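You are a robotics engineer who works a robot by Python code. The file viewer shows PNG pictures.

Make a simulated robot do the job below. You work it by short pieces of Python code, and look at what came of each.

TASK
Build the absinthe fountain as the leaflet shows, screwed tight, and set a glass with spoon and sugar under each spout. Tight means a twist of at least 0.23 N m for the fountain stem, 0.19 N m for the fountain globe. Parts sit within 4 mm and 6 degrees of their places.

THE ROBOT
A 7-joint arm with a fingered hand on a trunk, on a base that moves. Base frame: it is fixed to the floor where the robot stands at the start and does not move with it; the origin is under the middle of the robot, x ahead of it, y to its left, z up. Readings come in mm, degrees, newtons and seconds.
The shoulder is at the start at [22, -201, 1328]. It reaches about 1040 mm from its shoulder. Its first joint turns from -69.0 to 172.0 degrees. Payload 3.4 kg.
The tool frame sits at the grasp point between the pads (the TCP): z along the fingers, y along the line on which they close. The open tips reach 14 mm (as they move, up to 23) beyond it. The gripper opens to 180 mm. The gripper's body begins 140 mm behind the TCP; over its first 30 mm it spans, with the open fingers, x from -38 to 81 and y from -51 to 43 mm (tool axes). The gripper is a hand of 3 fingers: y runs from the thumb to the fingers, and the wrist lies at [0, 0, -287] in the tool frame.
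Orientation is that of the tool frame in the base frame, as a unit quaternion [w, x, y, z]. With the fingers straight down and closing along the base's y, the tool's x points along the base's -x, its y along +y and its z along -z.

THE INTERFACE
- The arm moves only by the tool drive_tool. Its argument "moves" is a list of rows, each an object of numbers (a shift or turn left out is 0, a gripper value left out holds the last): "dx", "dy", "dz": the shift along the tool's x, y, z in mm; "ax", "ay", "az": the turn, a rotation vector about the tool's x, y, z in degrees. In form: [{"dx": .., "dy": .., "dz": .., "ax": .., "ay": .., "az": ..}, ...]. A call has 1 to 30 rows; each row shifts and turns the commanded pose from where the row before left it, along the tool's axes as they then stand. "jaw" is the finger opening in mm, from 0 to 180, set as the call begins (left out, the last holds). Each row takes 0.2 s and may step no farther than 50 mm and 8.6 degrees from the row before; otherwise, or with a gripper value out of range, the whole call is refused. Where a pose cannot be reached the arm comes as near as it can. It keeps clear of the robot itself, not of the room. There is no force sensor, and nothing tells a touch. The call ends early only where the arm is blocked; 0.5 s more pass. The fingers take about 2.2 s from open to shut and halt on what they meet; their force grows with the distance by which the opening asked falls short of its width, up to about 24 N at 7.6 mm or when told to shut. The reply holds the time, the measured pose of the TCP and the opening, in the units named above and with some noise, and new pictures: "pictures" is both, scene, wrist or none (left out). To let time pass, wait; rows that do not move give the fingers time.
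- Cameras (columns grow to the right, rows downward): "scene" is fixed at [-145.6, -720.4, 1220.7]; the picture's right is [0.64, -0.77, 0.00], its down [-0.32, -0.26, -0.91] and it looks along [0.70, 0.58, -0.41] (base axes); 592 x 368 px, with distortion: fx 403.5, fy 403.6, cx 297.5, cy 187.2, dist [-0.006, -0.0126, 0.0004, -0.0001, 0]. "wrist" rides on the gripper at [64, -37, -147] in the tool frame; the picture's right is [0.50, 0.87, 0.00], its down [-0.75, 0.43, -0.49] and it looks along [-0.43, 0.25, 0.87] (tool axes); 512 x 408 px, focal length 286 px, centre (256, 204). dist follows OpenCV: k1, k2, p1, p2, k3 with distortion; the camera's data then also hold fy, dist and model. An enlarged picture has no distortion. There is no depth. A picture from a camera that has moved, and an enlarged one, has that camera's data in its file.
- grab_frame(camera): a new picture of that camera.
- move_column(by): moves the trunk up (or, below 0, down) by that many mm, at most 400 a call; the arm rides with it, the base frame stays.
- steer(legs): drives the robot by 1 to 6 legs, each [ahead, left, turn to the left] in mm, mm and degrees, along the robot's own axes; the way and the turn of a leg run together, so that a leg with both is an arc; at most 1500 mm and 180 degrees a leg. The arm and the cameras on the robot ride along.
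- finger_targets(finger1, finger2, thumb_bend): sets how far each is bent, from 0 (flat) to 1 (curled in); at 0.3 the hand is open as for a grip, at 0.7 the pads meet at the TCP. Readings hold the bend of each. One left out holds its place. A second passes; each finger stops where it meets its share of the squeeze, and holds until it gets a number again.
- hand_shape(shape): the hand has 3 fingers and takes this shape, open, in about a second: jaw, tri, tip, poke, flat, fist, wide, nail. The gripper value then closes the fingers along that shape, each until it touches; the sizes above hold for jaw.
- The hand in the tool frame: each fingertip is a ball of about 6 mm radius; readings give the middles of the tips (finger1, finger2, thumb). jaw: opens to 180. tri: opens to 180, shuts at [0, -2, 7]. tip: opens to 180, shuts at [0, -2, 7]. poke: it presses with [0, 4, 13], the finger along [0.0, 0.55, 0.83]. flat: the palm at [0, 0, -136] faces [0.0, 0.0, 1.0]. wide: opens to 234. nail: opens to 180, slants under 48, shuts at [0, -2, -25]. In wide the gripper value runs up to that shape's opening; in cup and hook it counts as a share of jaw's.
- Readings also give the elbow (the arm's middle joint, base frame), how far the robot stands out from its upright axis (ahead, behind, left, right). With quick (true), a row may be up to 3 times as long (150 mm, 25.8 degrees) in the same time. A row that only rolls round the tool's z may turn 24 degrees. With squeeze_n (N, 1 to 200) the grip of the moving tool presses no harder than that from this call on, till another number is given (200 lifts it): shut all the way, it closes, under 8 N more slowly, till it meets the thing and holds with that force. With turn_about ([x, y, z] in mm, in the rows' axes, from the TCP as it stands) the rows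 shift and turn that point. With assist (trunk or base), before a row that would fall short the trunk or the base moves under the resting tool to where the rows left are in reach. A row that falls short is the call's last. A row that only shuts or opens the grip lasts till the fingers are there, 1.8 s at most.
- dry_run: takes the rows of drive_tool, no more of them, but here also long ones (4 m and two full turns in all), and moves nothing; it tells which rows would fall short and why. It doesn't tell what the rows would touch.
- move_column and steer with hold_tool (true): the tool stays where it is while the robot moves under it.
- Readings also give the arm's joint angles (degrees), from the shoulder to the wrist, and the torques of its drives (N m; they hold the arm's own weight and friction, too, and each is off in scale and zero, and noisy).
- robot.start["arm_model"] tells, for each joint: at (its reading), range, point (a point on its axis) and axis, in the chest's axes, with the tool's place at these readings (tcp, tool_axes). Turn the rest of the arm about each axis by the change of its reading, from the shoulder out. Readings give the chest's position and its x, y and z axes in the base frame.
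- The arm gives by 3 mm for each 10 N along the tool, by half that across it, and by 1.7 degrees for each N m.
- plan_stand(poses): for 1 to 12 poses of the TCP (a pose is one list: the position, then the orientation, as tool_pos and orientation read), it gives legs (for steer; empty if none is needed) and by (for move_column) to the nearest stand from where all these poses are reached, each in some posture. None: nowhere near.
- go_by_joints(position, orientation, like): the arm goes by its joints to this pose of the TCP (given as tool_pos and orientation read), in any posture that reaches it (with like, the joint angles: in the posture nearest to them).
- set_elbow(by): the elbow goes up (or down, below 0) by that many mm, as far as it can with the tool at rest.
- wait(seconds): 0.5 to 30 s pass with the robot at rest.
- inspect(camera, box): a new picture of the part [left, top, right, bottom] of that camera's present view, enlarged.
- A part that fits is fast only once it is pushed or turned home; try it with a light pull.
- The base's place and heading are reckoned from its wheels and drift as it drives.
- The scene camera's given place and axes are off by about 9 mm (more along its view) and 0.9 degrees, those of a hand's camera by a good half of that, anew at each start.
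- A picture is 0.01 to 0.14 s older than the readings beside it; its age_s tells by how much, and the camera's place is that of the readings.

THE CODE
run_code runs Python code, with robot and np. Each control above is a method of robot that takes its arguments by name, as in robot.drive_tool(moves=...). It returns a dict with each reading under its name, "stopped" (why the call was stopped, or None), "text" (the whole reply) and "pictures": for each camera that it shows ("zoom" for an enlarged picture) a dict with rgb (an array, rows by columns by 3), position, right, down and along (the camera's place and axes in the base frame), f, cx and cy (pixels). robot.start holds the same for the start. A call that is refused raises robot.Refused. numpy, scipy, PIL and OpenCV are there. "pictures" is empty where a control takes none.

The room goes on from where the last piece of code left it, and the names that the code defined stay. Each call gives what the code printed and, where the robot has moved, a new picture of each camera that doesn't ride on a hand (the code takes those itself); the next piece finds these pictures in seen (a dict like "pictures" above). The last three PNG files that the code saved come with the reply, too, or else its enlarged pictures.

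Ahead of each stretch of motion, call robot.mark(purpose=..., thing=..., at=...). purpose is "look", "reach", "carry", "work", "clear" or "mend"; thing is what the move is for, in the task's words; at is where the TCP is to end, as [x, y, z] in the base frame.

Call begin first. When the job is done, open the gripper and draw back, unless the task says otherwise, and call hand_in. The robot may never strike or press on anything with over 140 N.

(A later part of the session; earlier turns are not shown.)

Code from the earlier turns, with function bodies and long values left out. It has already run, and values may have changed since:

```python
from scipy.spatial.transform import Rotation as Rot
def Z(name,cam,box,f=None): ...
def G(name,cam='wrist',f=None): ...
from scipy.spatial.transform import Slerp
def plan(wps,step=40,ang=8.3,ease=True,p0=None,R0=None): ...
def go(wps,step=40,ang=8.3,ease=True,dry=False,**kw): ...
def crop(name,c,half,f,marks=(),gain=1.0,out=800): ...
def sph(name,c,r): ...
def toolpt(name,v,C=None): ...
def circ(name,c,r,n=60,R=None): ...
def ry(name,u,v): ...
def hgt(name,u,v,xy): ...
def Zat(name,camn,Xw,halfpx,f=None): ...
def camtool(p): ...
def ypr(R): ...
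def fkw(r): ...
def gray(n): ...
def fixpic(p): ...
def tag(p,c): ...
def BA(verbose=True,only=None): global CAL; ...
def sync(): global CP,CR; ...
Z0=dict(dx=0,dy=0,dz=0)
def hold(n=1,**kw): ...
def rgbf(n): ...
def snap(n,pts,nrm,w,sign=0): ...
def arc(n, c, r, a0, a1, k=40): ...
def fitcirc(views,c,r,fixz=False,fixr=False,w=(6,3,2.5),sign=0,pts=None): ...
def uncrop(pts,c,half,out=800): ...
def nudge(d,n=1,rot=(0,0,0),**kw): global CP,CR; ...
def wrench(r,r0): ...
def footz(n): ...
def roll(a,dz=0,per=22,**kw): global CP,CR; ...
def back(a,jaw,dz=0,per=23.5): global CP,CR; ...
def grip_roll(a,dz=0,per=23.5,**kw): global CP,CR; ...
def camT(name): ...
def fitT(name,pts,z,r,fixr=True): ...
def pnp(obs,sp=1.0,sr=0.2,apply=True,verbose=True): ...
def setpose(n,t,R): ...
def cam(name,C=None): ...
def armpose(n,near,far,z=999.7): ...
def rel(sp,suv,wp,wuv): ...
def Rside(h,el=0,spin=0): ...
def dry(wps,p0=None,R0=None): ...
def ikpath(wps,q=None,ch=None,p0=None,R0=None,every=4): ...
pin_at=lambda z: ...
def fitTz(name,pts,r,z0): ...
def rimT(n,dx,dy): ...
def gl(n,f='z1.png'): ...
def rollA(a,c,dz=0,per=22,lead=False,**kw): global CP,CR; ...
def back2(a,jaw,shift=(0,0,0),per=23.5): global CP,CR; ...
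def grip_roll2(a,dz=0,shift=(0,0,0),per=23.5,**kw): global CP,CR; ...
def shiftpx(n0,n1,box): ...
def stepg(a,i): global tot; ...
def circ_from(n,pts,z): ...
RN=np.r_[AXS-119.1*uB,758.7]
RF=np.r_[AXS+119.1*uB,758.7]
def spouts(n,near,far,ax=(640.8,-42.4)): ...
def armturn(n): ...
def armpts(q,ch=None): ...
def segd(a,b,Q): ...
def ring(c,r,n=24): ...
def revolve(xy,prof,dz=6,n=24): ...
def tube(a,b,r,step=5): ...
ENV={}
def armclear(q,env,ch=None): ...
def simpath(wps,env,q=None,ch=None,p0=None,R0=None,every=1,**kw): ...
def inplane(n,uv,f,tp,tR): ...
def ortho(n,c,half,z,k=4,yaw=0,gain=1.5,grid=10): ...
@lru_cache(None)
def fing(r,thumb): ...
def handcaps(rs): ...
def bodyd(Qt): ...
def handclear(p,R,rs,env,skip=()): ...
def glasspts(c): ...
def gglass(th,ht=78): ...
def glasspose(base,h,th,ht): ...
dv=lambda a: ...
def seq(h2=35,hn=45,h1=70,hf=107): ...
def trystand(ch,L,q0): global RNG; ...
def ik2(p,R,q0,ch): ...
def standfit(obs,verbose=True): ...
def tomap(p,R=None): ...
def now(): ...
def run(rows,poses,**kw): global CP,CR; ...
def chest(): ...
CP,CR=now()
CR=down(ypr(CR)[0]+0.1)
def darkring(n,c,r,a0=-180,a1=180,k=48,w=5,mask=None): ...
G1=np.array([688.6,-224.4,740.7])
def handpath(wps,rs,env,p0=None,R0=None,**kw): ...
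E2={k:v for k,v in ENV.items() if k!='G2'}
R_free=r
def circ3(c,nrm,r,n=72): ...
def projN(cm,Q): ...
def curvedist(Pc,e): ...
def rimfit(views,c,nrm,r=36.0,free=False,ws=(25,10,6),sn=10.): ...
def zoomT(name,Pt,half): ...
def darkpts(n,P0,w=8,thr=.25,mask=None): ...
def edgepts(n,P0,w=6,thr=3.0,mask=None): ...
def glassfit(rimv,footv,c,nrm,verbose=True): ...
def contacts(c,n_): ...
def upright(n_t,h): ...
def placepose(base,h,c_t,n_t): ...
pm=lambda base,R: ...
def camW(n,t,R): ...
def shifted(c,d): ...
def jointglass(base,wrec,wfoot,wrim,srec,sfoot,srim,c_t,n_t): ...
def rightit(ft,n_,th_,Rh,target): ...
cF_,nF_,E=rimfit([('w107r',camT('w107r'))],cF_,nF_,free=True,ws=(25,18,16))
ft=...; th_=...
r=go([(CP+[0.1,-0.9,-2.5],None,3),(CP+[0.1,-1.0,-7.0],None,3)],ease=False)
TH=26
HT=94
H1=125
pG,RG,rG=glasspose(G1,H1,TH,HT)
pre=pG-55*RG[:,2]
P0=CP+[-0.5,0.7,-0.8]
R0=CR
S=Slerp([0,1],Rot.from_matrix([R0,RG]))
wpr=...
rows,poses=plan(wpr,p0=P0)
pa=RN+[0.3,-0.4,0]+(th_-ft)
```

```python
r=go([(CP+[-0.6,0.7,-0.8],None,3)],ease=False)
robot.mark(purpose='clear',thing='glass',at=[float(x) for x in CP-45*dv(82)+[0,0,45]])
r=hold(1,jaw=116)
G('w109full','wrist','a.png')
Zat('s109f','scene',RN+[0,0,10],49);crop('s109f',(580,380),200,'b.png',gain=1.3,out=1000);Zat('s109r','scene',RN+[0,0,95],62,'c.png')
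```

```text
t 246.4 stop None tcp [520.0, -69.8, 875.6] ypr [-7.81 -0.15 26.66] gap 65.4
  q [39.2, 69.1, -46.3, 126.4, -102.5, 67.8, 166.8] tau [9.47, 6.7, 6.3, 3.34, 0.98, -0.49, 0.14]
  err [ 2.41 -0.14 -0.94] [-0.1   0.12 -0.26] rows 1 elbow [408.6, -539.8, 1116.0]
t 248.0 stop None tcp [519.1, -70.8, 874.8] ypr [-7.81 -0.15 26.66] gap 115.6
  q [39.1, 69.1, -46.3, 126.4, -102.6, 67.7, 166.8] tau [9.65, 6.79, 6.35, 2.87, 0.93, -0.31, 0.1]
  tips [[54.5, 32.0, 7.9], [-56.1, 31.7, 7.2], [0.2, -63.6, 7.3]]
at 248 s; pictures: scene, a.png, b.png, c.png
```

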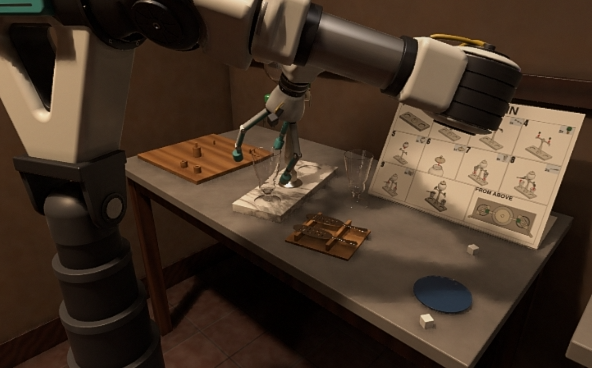

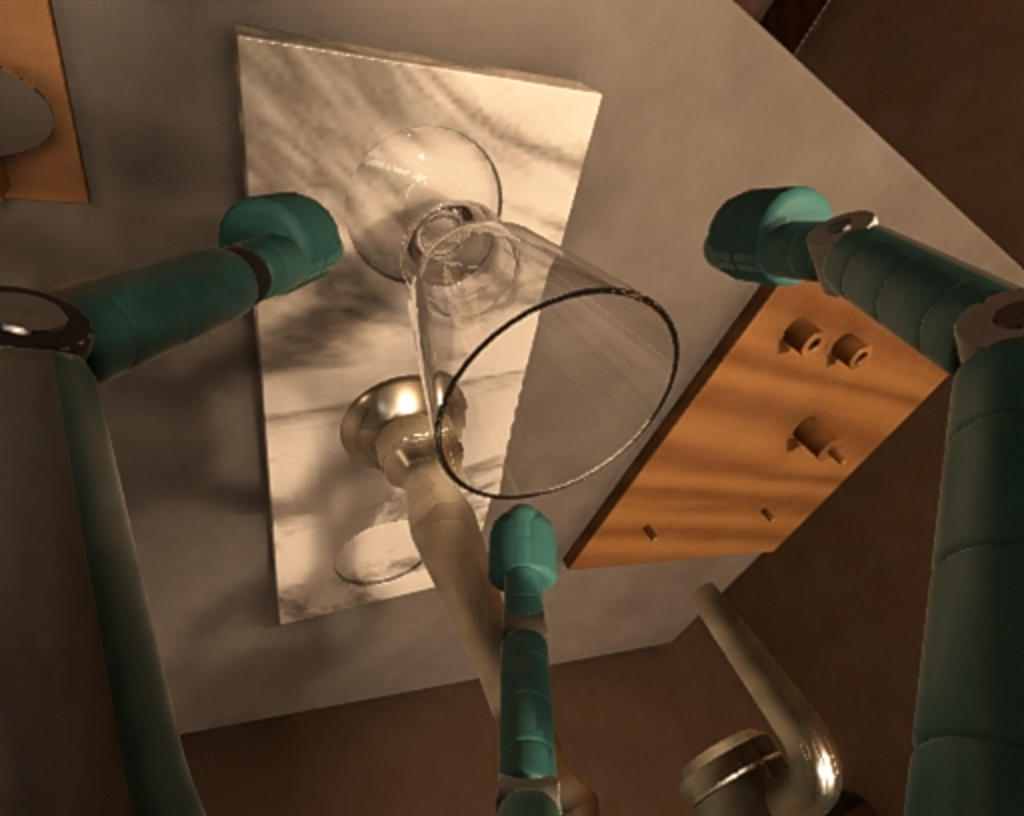

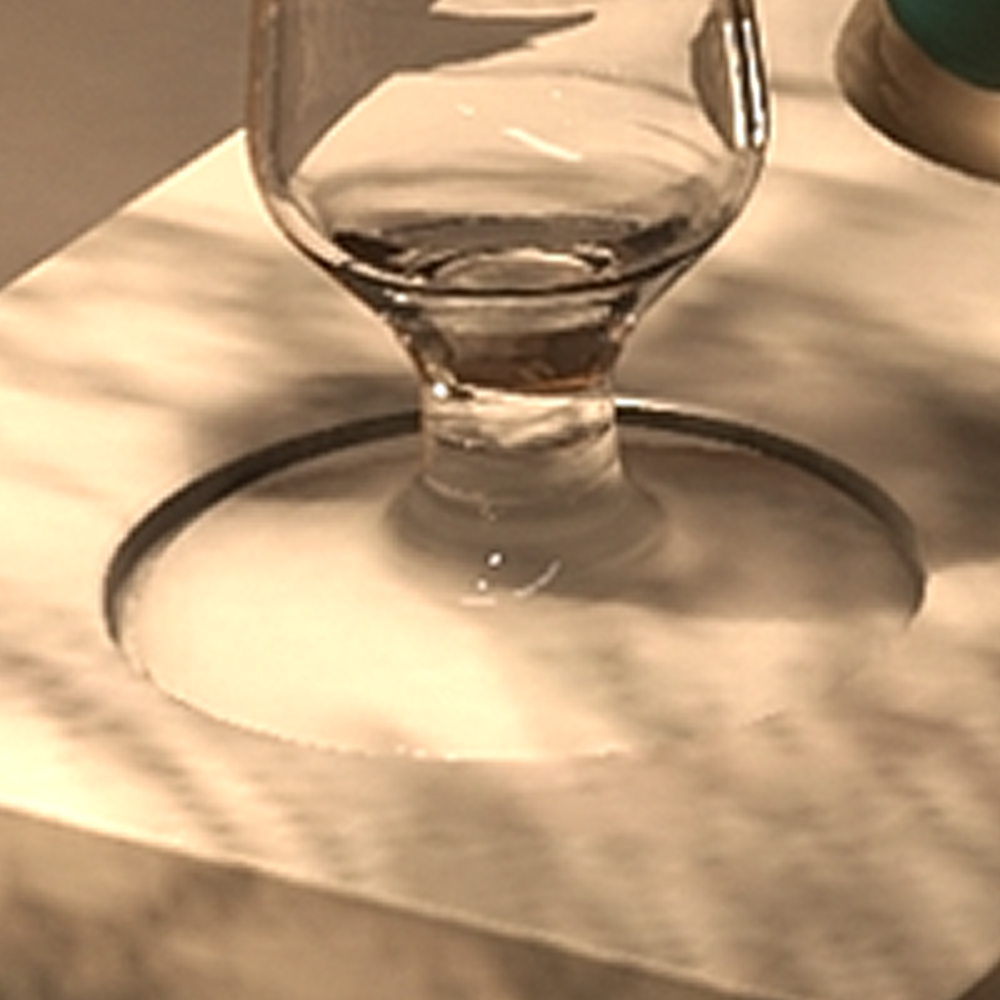

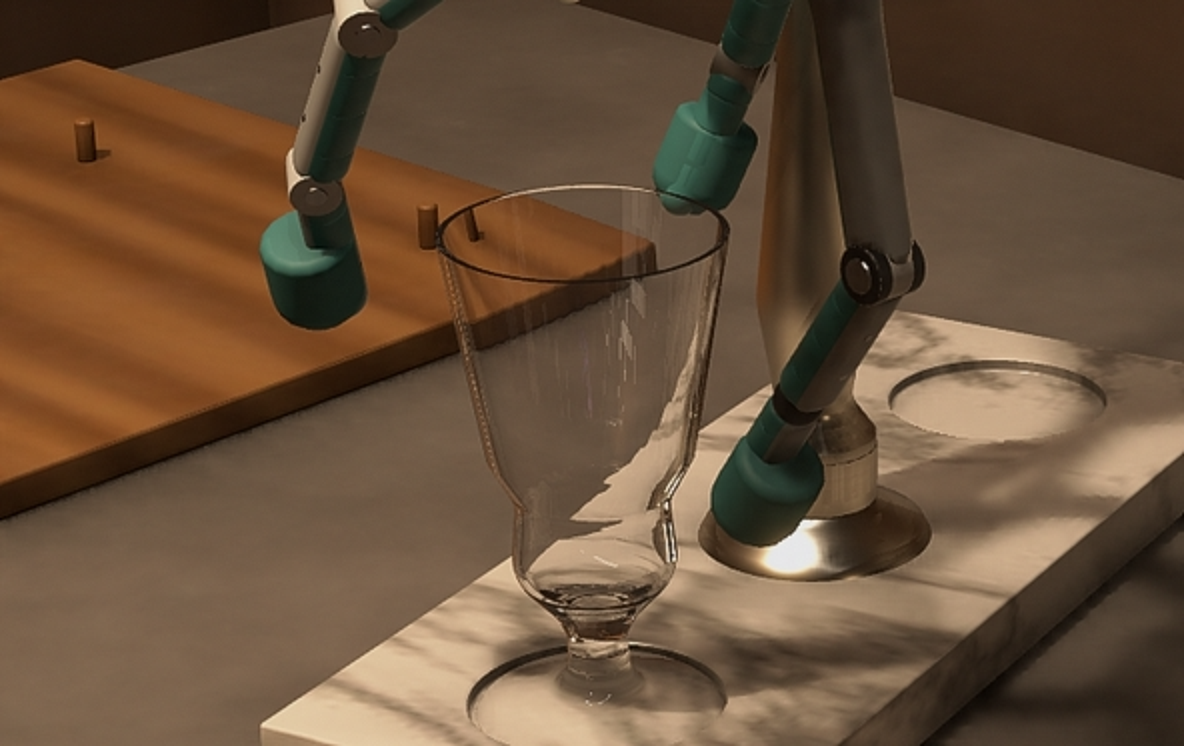

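```python
H1=128;HF=138
pG,RG,rG=glasspose(G1,H1,TH,HT);pre=pG-55*RG[:,2]
P0=CP.copy();R0=CR.copy();S=Slerp([0,1],Rot.from_matrix([R0,RG]))
wpr=[(P0-32*dv(82)+[0,0,30],R0,18),(P0-100*dv(82)+[8,0,62],S(.14).as_matrix()),(np.array([665,-258,950.]),S(.8).as_matrix()),(pre,RG,25)]
q=simpath(wpr,ENV,every=4)
rows,poses=plan(wpr);off=np.array([3.7,-2.1,-1]);print([handclear(p+off*(i<4),R,64,ENV)[0] for i,(p,R) in enumerate(poses)])
print(robot.dry_run(moves=rows)['text'][:60])
robot.mark(purpose='reach',thing='second glass',at=[float(x) for x in pG])
r=go(wpr);R_free=r
G('w110full','wrist','a.png');up=CR.T@[0,0,1];c0=CR.T@(G1+[0,0,133]-CP);zoomT('w110r',c0,68)
c,nn,E=rimfit([('w110r',camT('w110r'))],c0,up,ws=(40,22,16));print('expected',c0,'diff world',CR@(c-c0))
crop('w110r',(512,408),512,'b.png',marks=[E[0]],gain=1.3)
```

```text
0 [520. -72. 881.] [  37.   71.  -47.  126. -101.   66.  166.] elbow [ 404. -545. 1120.] e 0.0 (74, 'wrist', 'armN')
   4 [ 515. -164.  937.] [ 35.  93. -46. 127. -78.  57. 141.] elbow [ 338. -601. 1240.] e 0.0 (155, 'wrist', 'globe')
   8 [ 638. -253.  950.] [ 44.  79. -45.  92. -71.  87.  96.] elbow [ 390. -569. 1175.] e 0.0 (200, 'wrist', 'globe')
   12 [ 705. -245.  908.] [ 54.  63. -49.  70. -82.  99.  75.] elbow [ 458. -499. 1124.] e 0.0 (109, 'wrist', 'leaflet')
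  min (74, 'wrist', 'armN', 0)
[np.float64(17.4), np.float64(15.0), np.float64(20.0), np.float64(38.4), np.float64(64.1), np.float64(82.0), np.float64(93.6), np.float64(67.3), np.float64(55.6), np.float64(54.0), np.float64(48.7), np.float64(40.4), np.float64(37.2)]
every row is in reach
fingertips at the last pose, as now be
t 251.2 stop None tcp [702.3, -243.4, 903.5] ypr [38.02  0.14 26.21] gap 115.7
  q [53.6, 61.3, -43.6, 70.5, -85.2, 101.0, 76.9] tau [14.22, 7.66, 6.47, 3.35, 1.03, 0.19, 0.04]
  err [ 0.55  0.66 -4.36] [ 0.08  0.24 -0.19] rows 13 elbow [457.9, -496.6, 1122.3]
  rim [-0.37 11.43 38.56] tilt [ 0. -0.] n [72] rms 0.29
expected [ 0.    8.62 42.21] diff world [-0.28  0.96  4.51]
at 251 s; pictures: scene, a.png, b.png
```

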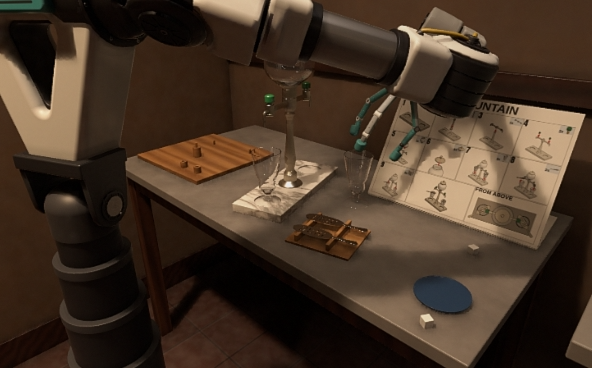

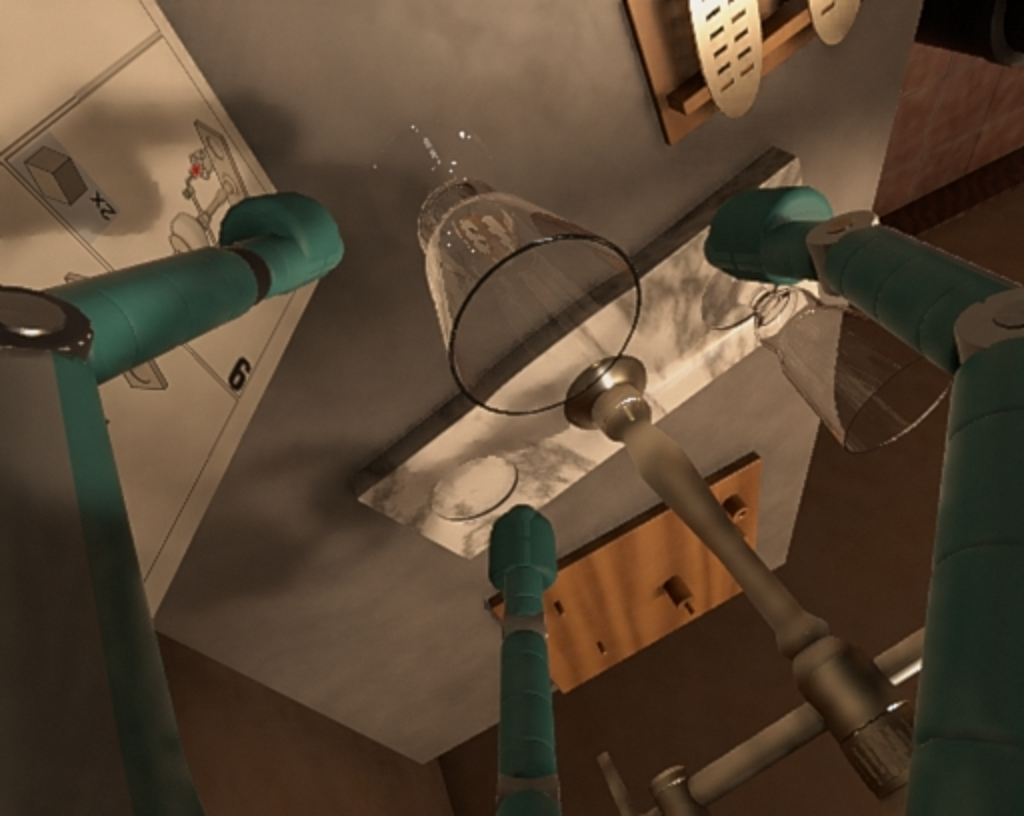

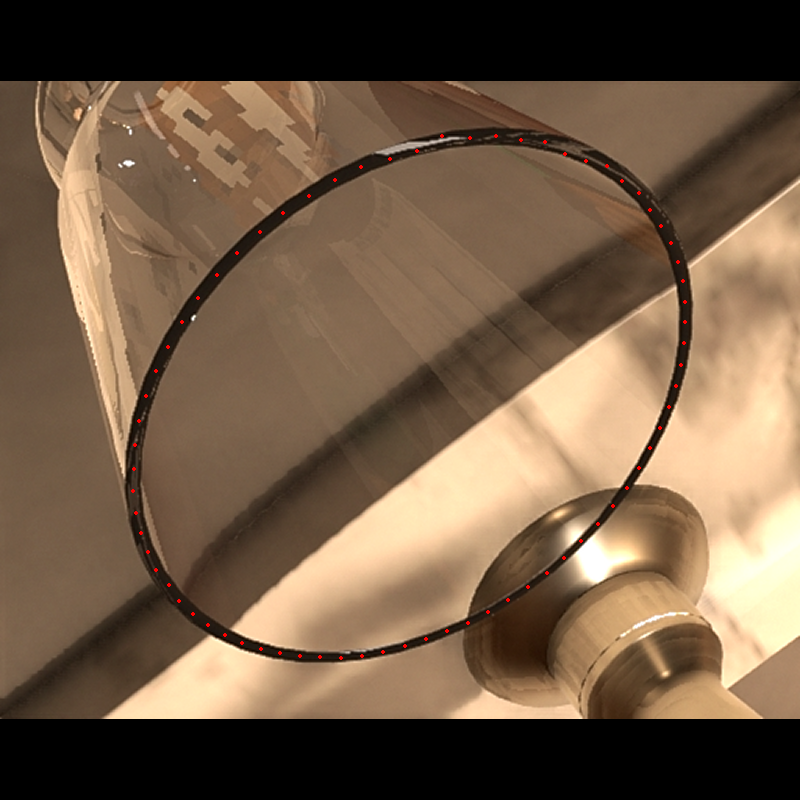

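```python
r=go([(pG+[-0.3,1.0,3.3],RG,20)])
G('w111full','wrist');c0=RG.T@(G1+[0,0,133]-pG);zoomT('w111r',c0,95)
c,nn,E=rimfit([('w111r',camT('w111r'))],c0,up,ws=(40,22,16));print('expected',c0,'diff world',CR@(c-c0))
crop('w111r',(512,408),512,'b.png',marks=[E[0]],gain=1.3);Zat('s111g','scene',G1+[0,0,80],62,'c.png')
```

```text
t 253.1 stop None tcp [685.8, -226.0, 860.3] ypr [37.9   0.1  26.08] gap 115.7
  q [48.8, 60.8, -44.3, 73.5, -85.4, 95.6, 78.2] tau [14.6, 7.75, 6.89, 2.94, 1.03, 0.32, -0.01]
  err [-0.74 -1.88 -1.43] [ 0.    0.12 -0.31] rows 4 elbow [448.9, -494.8, 1106.3]
  rim [ -1.39   9.11 -11.37] tilt [0. 0.] n [72] rms 0.31
expected [  0.     8.62 -12.79] diff world [ 0.44  1.7  -1.06]
at 253 s; pictures: scene, b.png, c.png
```

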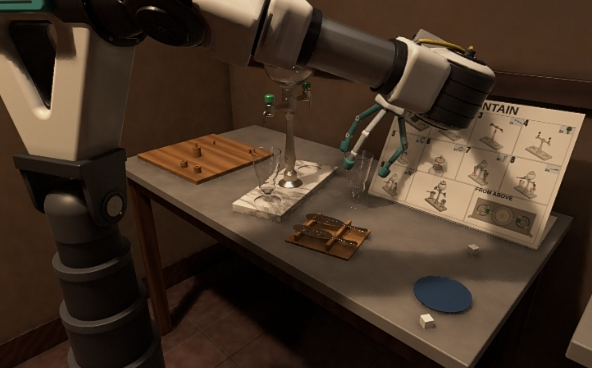

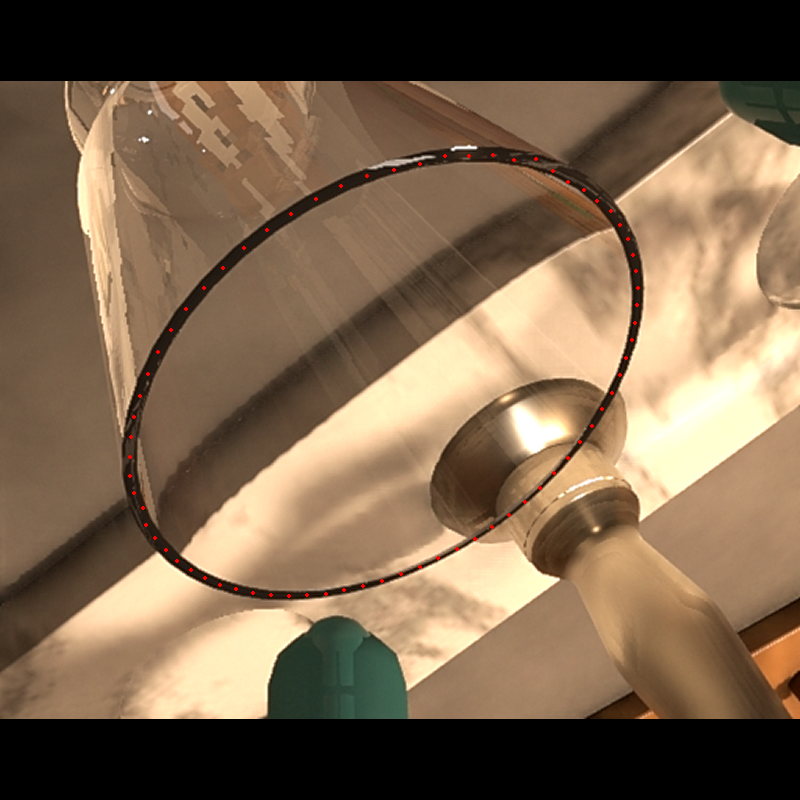

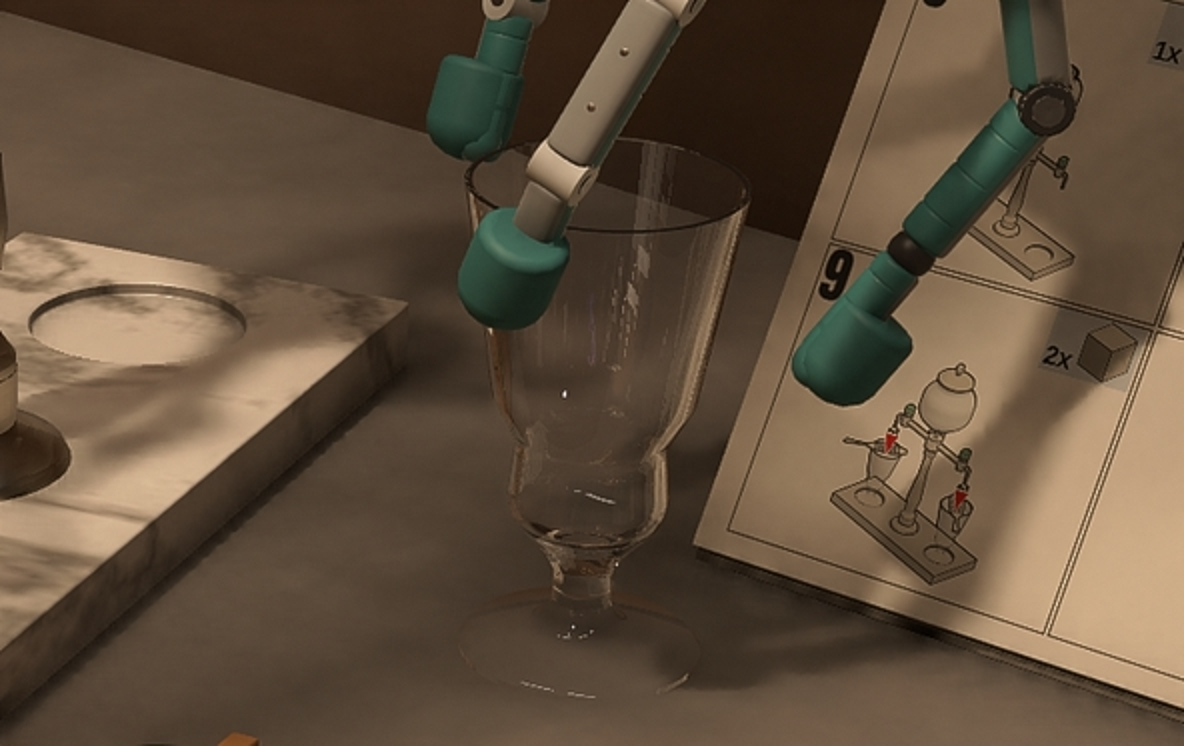

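```python
rows,poses=plan([(CP+[0.4,1.5,-1.0],None,5)],ease=False)
r=run(rows+[dict(Z0)]*6,poses+[poses[-1]]*6,jaw=0,squeeze_n=9);print(r['fingertips'])
G('w112full','wrist','a.png');zoomT('w112r',c0,95)
cB_,nB_,E=rimfit([('w112r',camT('w112r'))],c0,up,free=True,ws=(30,18,16));print('diff world',CR@(cB_-c0),'axis world',np.degrees(CR@nB_)[:2]);contacts(cB_,nB_)
Zat('s112g','scene',G1+[0,0,80],62,'c.png')
```

```text
t 255.1 stop None tcp [687.1, -224.1, 859.0] ypr [37.9   0.1  26.08] gap 68.1
  q [48.9, 60.6, -44.4, 73.4, -85.5, 95.5, 78.3] tau [14.26, 8.15, 6.9, 3.43, 1.36, 0.07, 0.12]
  err [ 0.16 -1.48 -1.73] [ 0.    0.12 -0.31] rows 7 elbow [450.1, -496.3, 1103.5]
[[35.1, 20.3, 8.1], [-35.0, 19.7, 7.1], [-0.2, -40.8, 8.1]]
  rim [ -0.09   8.82 -12.44] tilt [0.26 0.08] n [63] rms 0.36
diff world [-0.13  0.32 -0.22] axis world [ 0.22 -0.16]
  h 119.4 rad 40.1 glass r 34.6
  h 120.2 rad 39.4 glass r 34.7
  h 92.9 rad 35.8 glass r 30.1
at 255 s; pictures: scene, a.png, c.png
```

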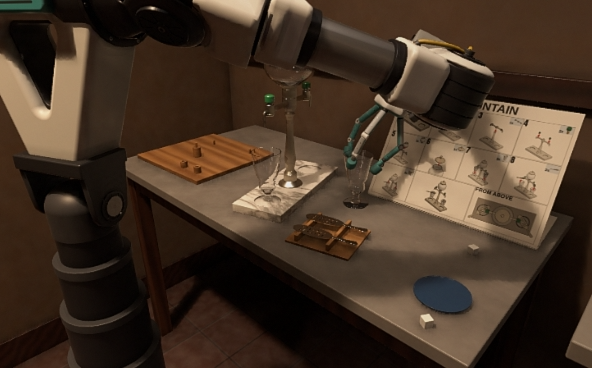

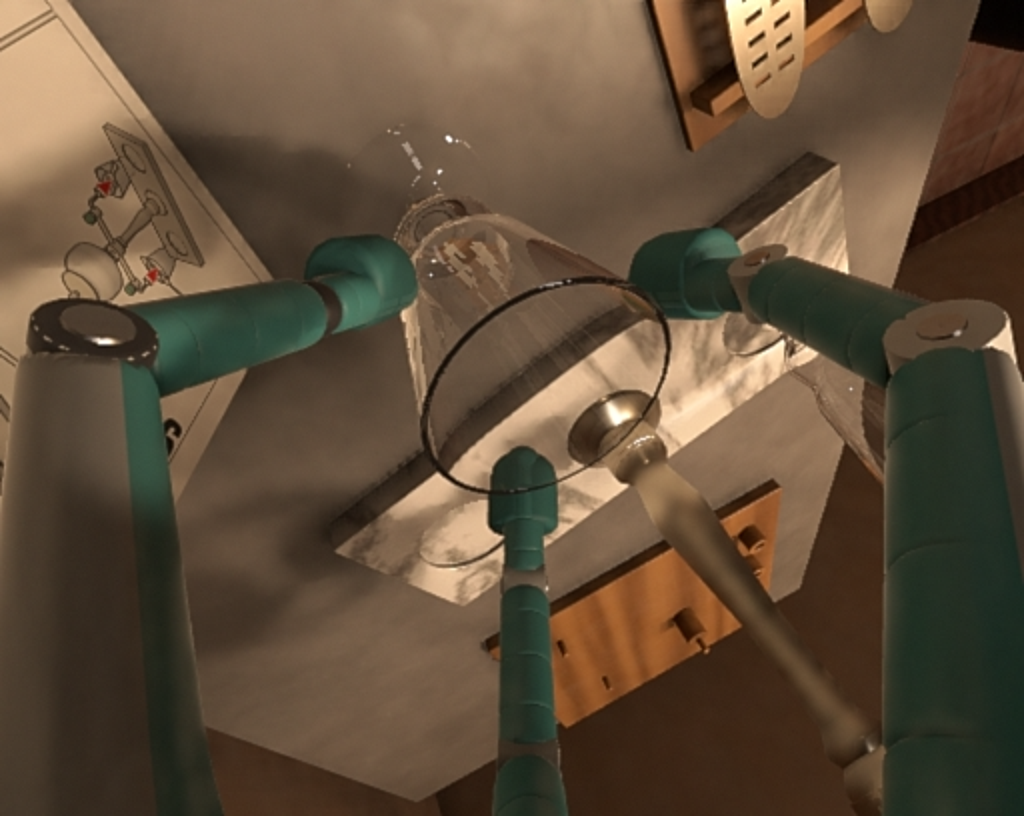

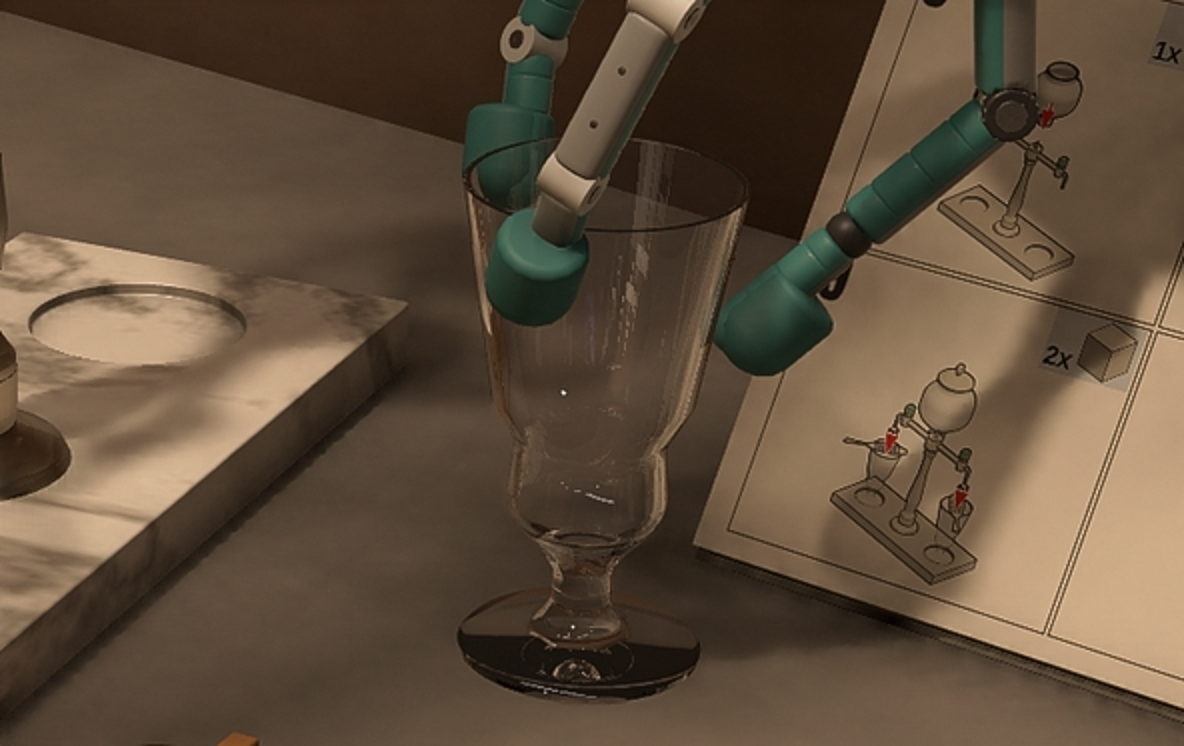

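```python
E3={k:v for k,v in ENV.items() if k!='G1'}
cG,nG=cB_.copy(),up.copy()
pF,RFg=placepose(RF,HF,cG,nG);R1_=upright(nG,133)
wpc=[(CP+[1,3,30],CR,14),(pm([745,-150,792],R1_),R1_,35),(pF-58*dv(HF)+[0,0,22],RFg,35),(pF+[0,0,16],RFg,20)]
q=simpath(wpc,E3,every=3);rows,poses=plan(wpc);print([handclear(p,R,40,E3)[0] for p,R in poses]);print([(p+R@(cG-133*nG)).round(0).tolist() for p,R in poses])
t=robot.dry_run(moves=rows)['text'];print(t[:100])
assert t.startswith('every')
```

```text
0 [ 690. -223.  869.] [ 47.  61. -45.  72. -85.  96.  77.] elbow [ 450. -495. 1101.] e 0.0 (105, 'wrist', 'leaflet')
   3 [ 712. -195.  903.] [ 54.  56. -46.  68. -87. 101.  77.] elbow [ 479. -463. 1105.] e 0.0 (99, 'wrist', 'leaflet')
   6 [784. -99. 905.] [ 69.  36. -52.  41. -96. 104.  67.] elbow [ 545. -333. 1120.] e 0.0 (57, 'wrist', 'leaflet')
   9 [793. -34. 895.] [ 72.  26. -54.  30. -98. 102.  63.] elbow [ 557. -267. 1129.] e 0.0 (95, 'wrist', 'leaflet')
   11 [760. -19. 893.] [ 68.  30. -53.  44. -96. 101.  72.] elbow [ 547. -295. 1106.] e 0.0 (64, 'wrist', 'armF')
  min (57, 'wrist', 'leaflet', 6)
[np.float64(73.1), np.float64(79.6), np.float64(82.5), np.float64(69.0), np.float64(47.4), np.float64(33.6), np.float64(49.3), np.float64(56.5), np.float64(51.0), np.float64(35.7), np.float64(23.5), np.float64(23.7)]
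[[689.0, -221.0, 751.0], [689.0, -220.0, 765.0], [691.0, -216.0, 776.0], [711.0, -193.0, 785.0], [738.0, -160.0, 792.0], [759.0, -130.0, 791.0], [782.0, -97.0, 787.0], [798.0, -68.0, 782.0], [800.0, -48.0, 780.0], [791.0, -33.0, 777.0], [772.0, -21.0, 775.0], [758.0, -18.0, 775.0]]
every row is in reach
fingertips at the last pose, as now bent (base frame): [[718.0, -31.0, 894.0],
at 255 s; pictures: scene
```

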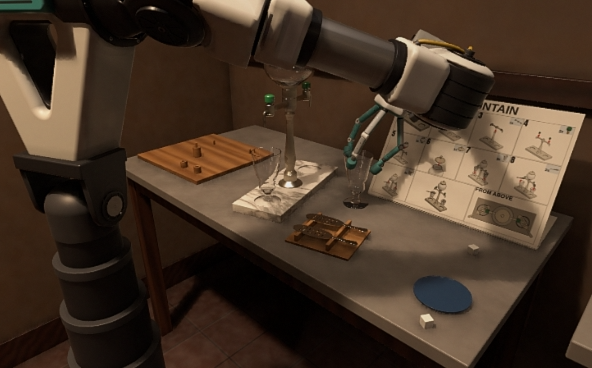

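```python
wpc=[(CP+[1,3,30],CR,14),(pm([735,-145,790],R1_),R1_,35),(pF-45*dv(112)+[0,0,21],RFg,35),(pF+[0,0,17],RFg,20)]
q=simpath(wpc,E3,every=3);rows,poses=plan(wpc);cl=[handclear(p,R,40,E3)[0] for p,R in poses];print(cl)
t=robot.dry_run(moves=rows)['text'];assert t.startswith('every') and min(cl)>20
robot.mark(purpose='carry',thing='second glass',at=[float(x) for x in pF])
r=go(wpc);print(r['fingertips'])
G('w113full','wrist');zoomT('w113r',c0,95);Z('w113g','wrist',(158,42,278,138),'a.png')
cF_,nF_,E=rimfit([('w113r',camT('w113r'))],cG,nG,free=True,ws=(40,22,16));print('rim only axis',np.degrees(CR@nF_)[:2])
Zat('s113f','scene',RF+[0,0,10],49);crop('s113f',(590,380),180,'b.png',gain=1.5,out=1000);Zat('s113r','scene',RF+[0,0,95],55,'c.png')
```

```text
0 [ 690. -223.  869.] [ 47.  61. -45.  72. -85.  96.  77.] elbow [ 450. -495. 1101.] e 0.0 (105, 'wrist', 'leaflet')
   3 [ 708. -194.  902.] [ 54.  56. -46.  69. -87. 101.  78.] elbow [ 476. -465. 1104.] e 0.0 (102, 'wrist', 'leaflet')
   6 [766. -94. 902.] [ 66.  38. -52.  48. -94. 103.  70.] elbow [ 537. -348. 1110.] e 0.0 (68, 'wrist', 'leaflet')
   9 [767. -26. 894.] [ 69.  30. -53.  42. -96. 102.  70.] elbow [ 549. -293. 1111.] e 0.0 (73, 'wrist', 'armF')
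   10 [760. -19. 894.] [ 68.  30. -53.  44. -96. 101.  72.] elbow [ 548. -295. 1107.] e 0.0 (64, 'wrist', 'armF')
  min (64, 'wrist', 'armF', 10)
[np.float64(73.1), np.float64(79.6), np.float64(82.7), np.float64(72.0), np.float64(54.5), np.float64(45.1), np.float64(32.4), np.float64(34.3), np.float64(39.7), np.float64(27.6), np.float64(23.5)]
t 257.8 stop None tcp [757.3, -20.0, 893.7] ypr [48.09 -0.15 26.15] gap 65.1
  q [70.5, 30.4, -53.0, 45.1, -96.3, 101.7, 73.1] tau [22.52, 2.15, 5.96, 4.94, 1.67, 0.29, 0.13]
  err [ 1.4  -1.75  0.05] [ 0.21  0.01 -0.11] rows 11 elbow [551.0, -296.2, 1121.3]
[[33.1, 19.0, 7.0], [-32.7, 19.4, 6.6], [-0.1, -38.7, 7.3]]
  rim [  0.19   7.65 -12.87] tilt [ 2.18 -0.06] n [60] rms 0.46
rim only axis [ 1.58 -1.5 ]
at 258 s; pictures: scene, a.png, b.png, c.png
```

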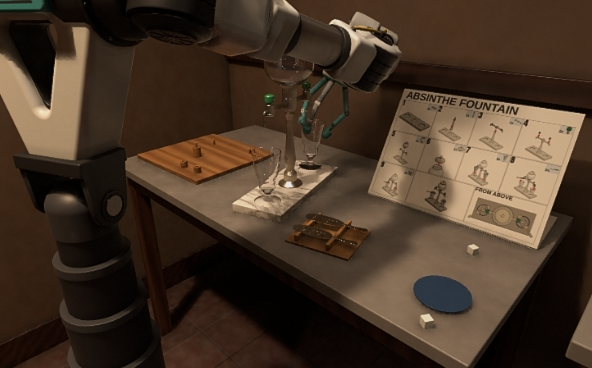

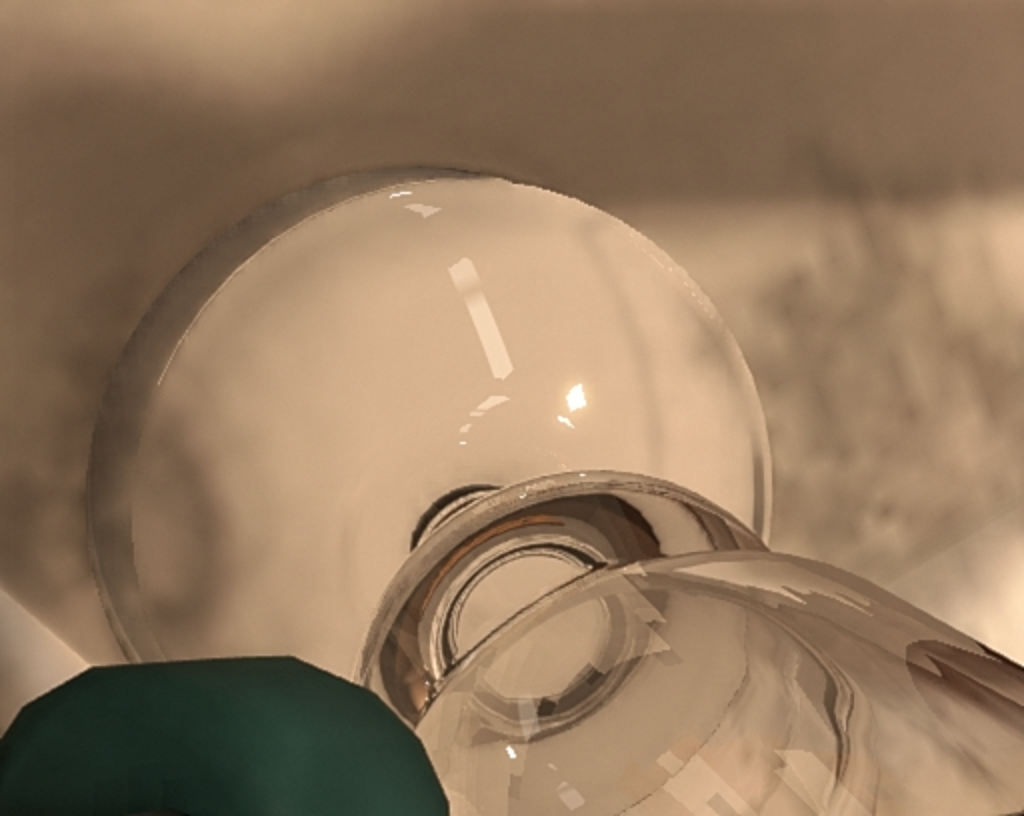

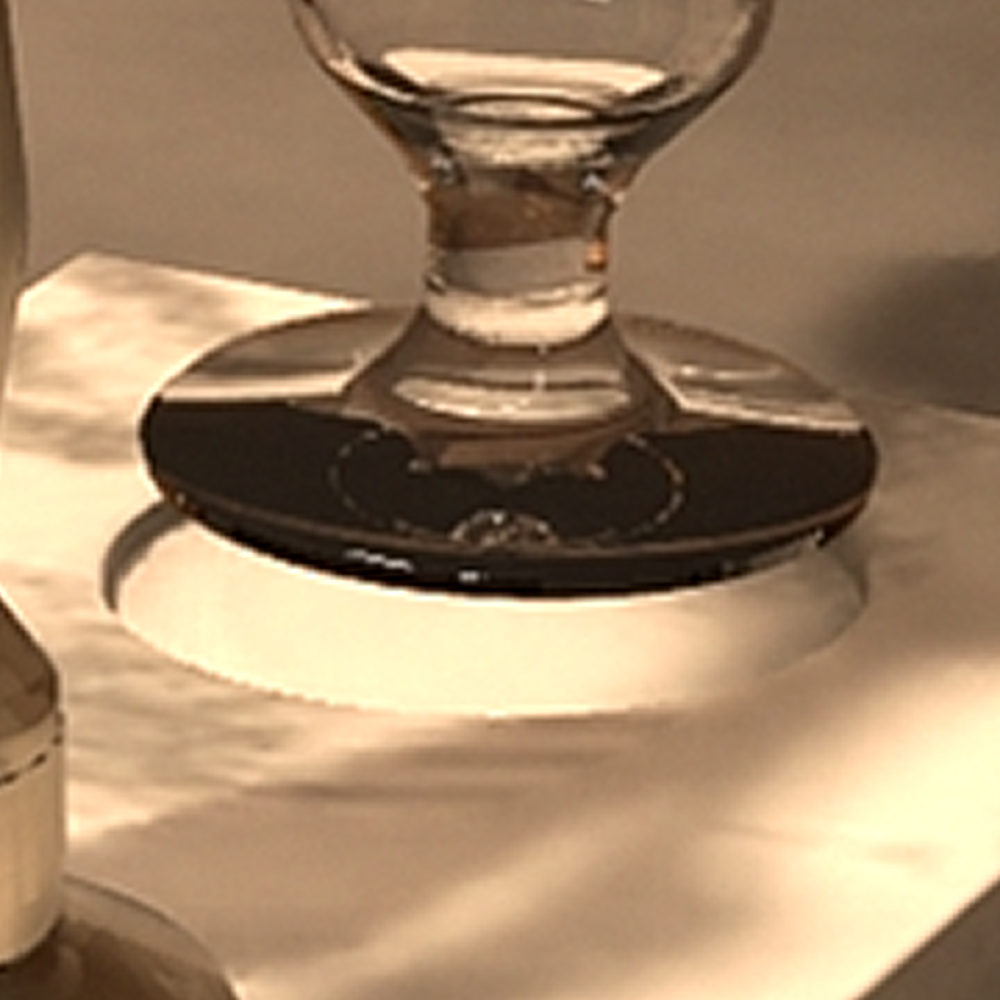

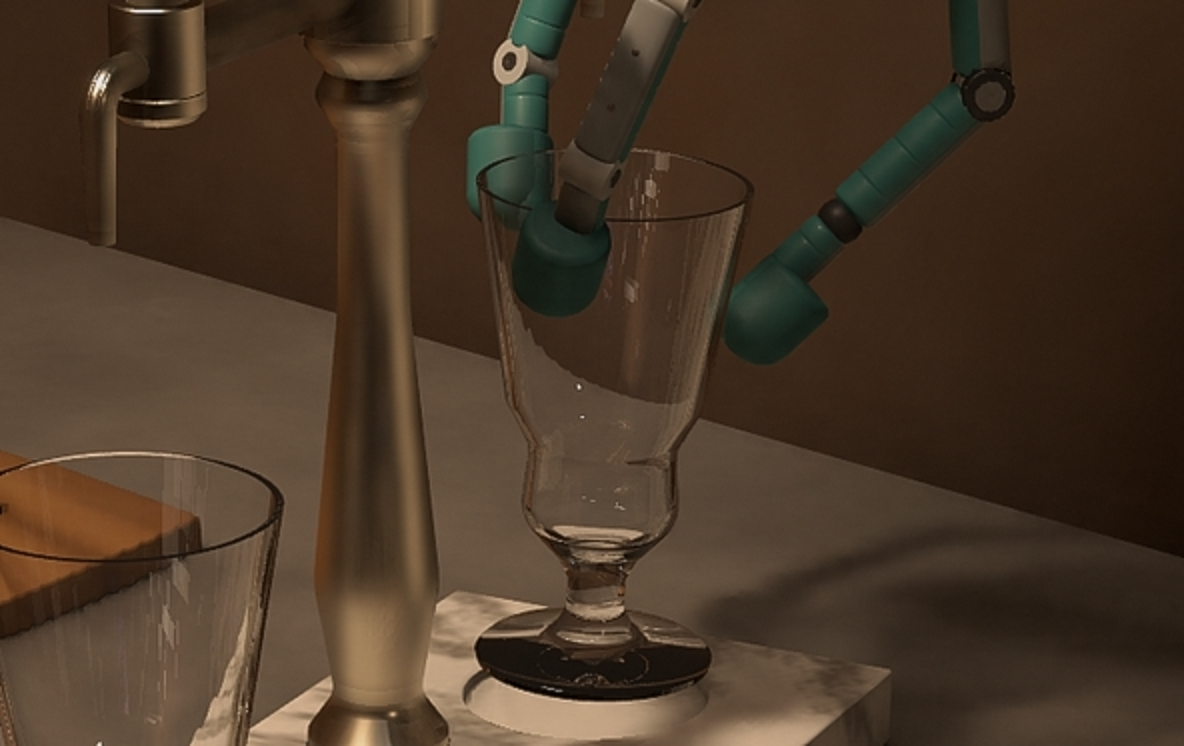

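```python
wrec=np.array([(87,490),(100,405),(130,340),(180,272),(250,214),(330,177),(420,165),(92,560),(108,615),(132,660)])
wfoot=np.array([(132,520),(140,445),(160,383),(200,312),(260,250),(335,205),(420,180),(490,178),(570,197),(650,243),(715,310),(757,390),(774,480),(770,535),(138,595)])
uc=lambda p:uncrop(p,(590,380),180,1000)
srec=uc([(101,578),(113,542),(160,503),(120,617),(190,667),(300,698),(400,712),(500,716),(620,711),(800,662),(852,620),(867,588),(855,545)])
sfoot=uc([(139,430),(160,388),(230,342),(320,316),(680,324),(780,358),(850,405),(879,460),(860,517),(780,566),(680,590),(560,600),(430,592),(300,567),(200,522),(155,478)])
srim=np.array([(480,180),(500,162),(660,151),(720,166),(751,189),(720,211),(640,220),(510,205)])
ft,n_,th_,Rh=jointglass(RF,('w113g',wrec),('w113g',wfoot),('w113r',E[0]),('s113f',srec),('s113f',sfoot),('s113r',srim),cF_,nF_)
p1,R1=rightit(ft,n_,th_,Rh,RF+[0,0,7.0]);print(p1-CP,handclear(p1,R1,39,E3),handclear(p1-[0,0,7],R1,62,E3))
```

```text
foot-recess [-2.03 -3.33 15.15] tilt xy [ 1.36 -1.13] hand corr [-1.2 -2.4 -2.4] scene corr [ 5.   4.  -1.6] med 0.58
[-0.76  5.64 -8.06] (np.float64(17.8), 'f1p', 'armF') (np.float64(20.7), 'f1p', 'armF')
at 258 s; pictures: none, as the robot has not moved
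```

```python
r=go([(p1,R1,4)],ang=1.0);print(r['fingertips'])
G('w114full','wrist');zoomT('w114r',c0,95);Z('w114g','wrist',(158,42,278,138),'a.png')
cF_,nF_,E=rimfit([('w114r',camT('w114r'))],cF_,nF_,free=True,ws=(25,18,16));print('rim only axis',np.degrees(CR@nF_)[:2])
Zat('s114f','scene',RF+[0,0,10],49);crop('s114f',(590,380),180,'b.png',gain=1.5,out=1000);Zat('s114r','scene',RF+[0,0,95],55,'c.png')
```

```text
t 259.0 stop None tcp [755.4, -13.8, 883.9] ypr [48.02 -0.1  24.34] gap 65.1
  q [70.0, 30.2, -53.7, 47.1, -97.4, 100.3, 74.7] tau [22.38, 1.74, 5.72, 4.87, 1.62, 0.36, 0.07]
  err [ 0.28 -1.18 -1.69] [ 0.1   0.06 -0.18] rows 4 elbow [546.4, -293.4, 1118.3]
[[33.1, 19.0, 7.0], [-32.7, 19.4, 6.6], [-0.1, -38.7, 7.3]]
  rim [  0.2    7.6  -12.91] tilt [0.1  0.02] n [58] rms 0.47
rim only axis [ 0.31 -0.43]
at 259 s; pictures: scene, a.png, b.png, c.png
```

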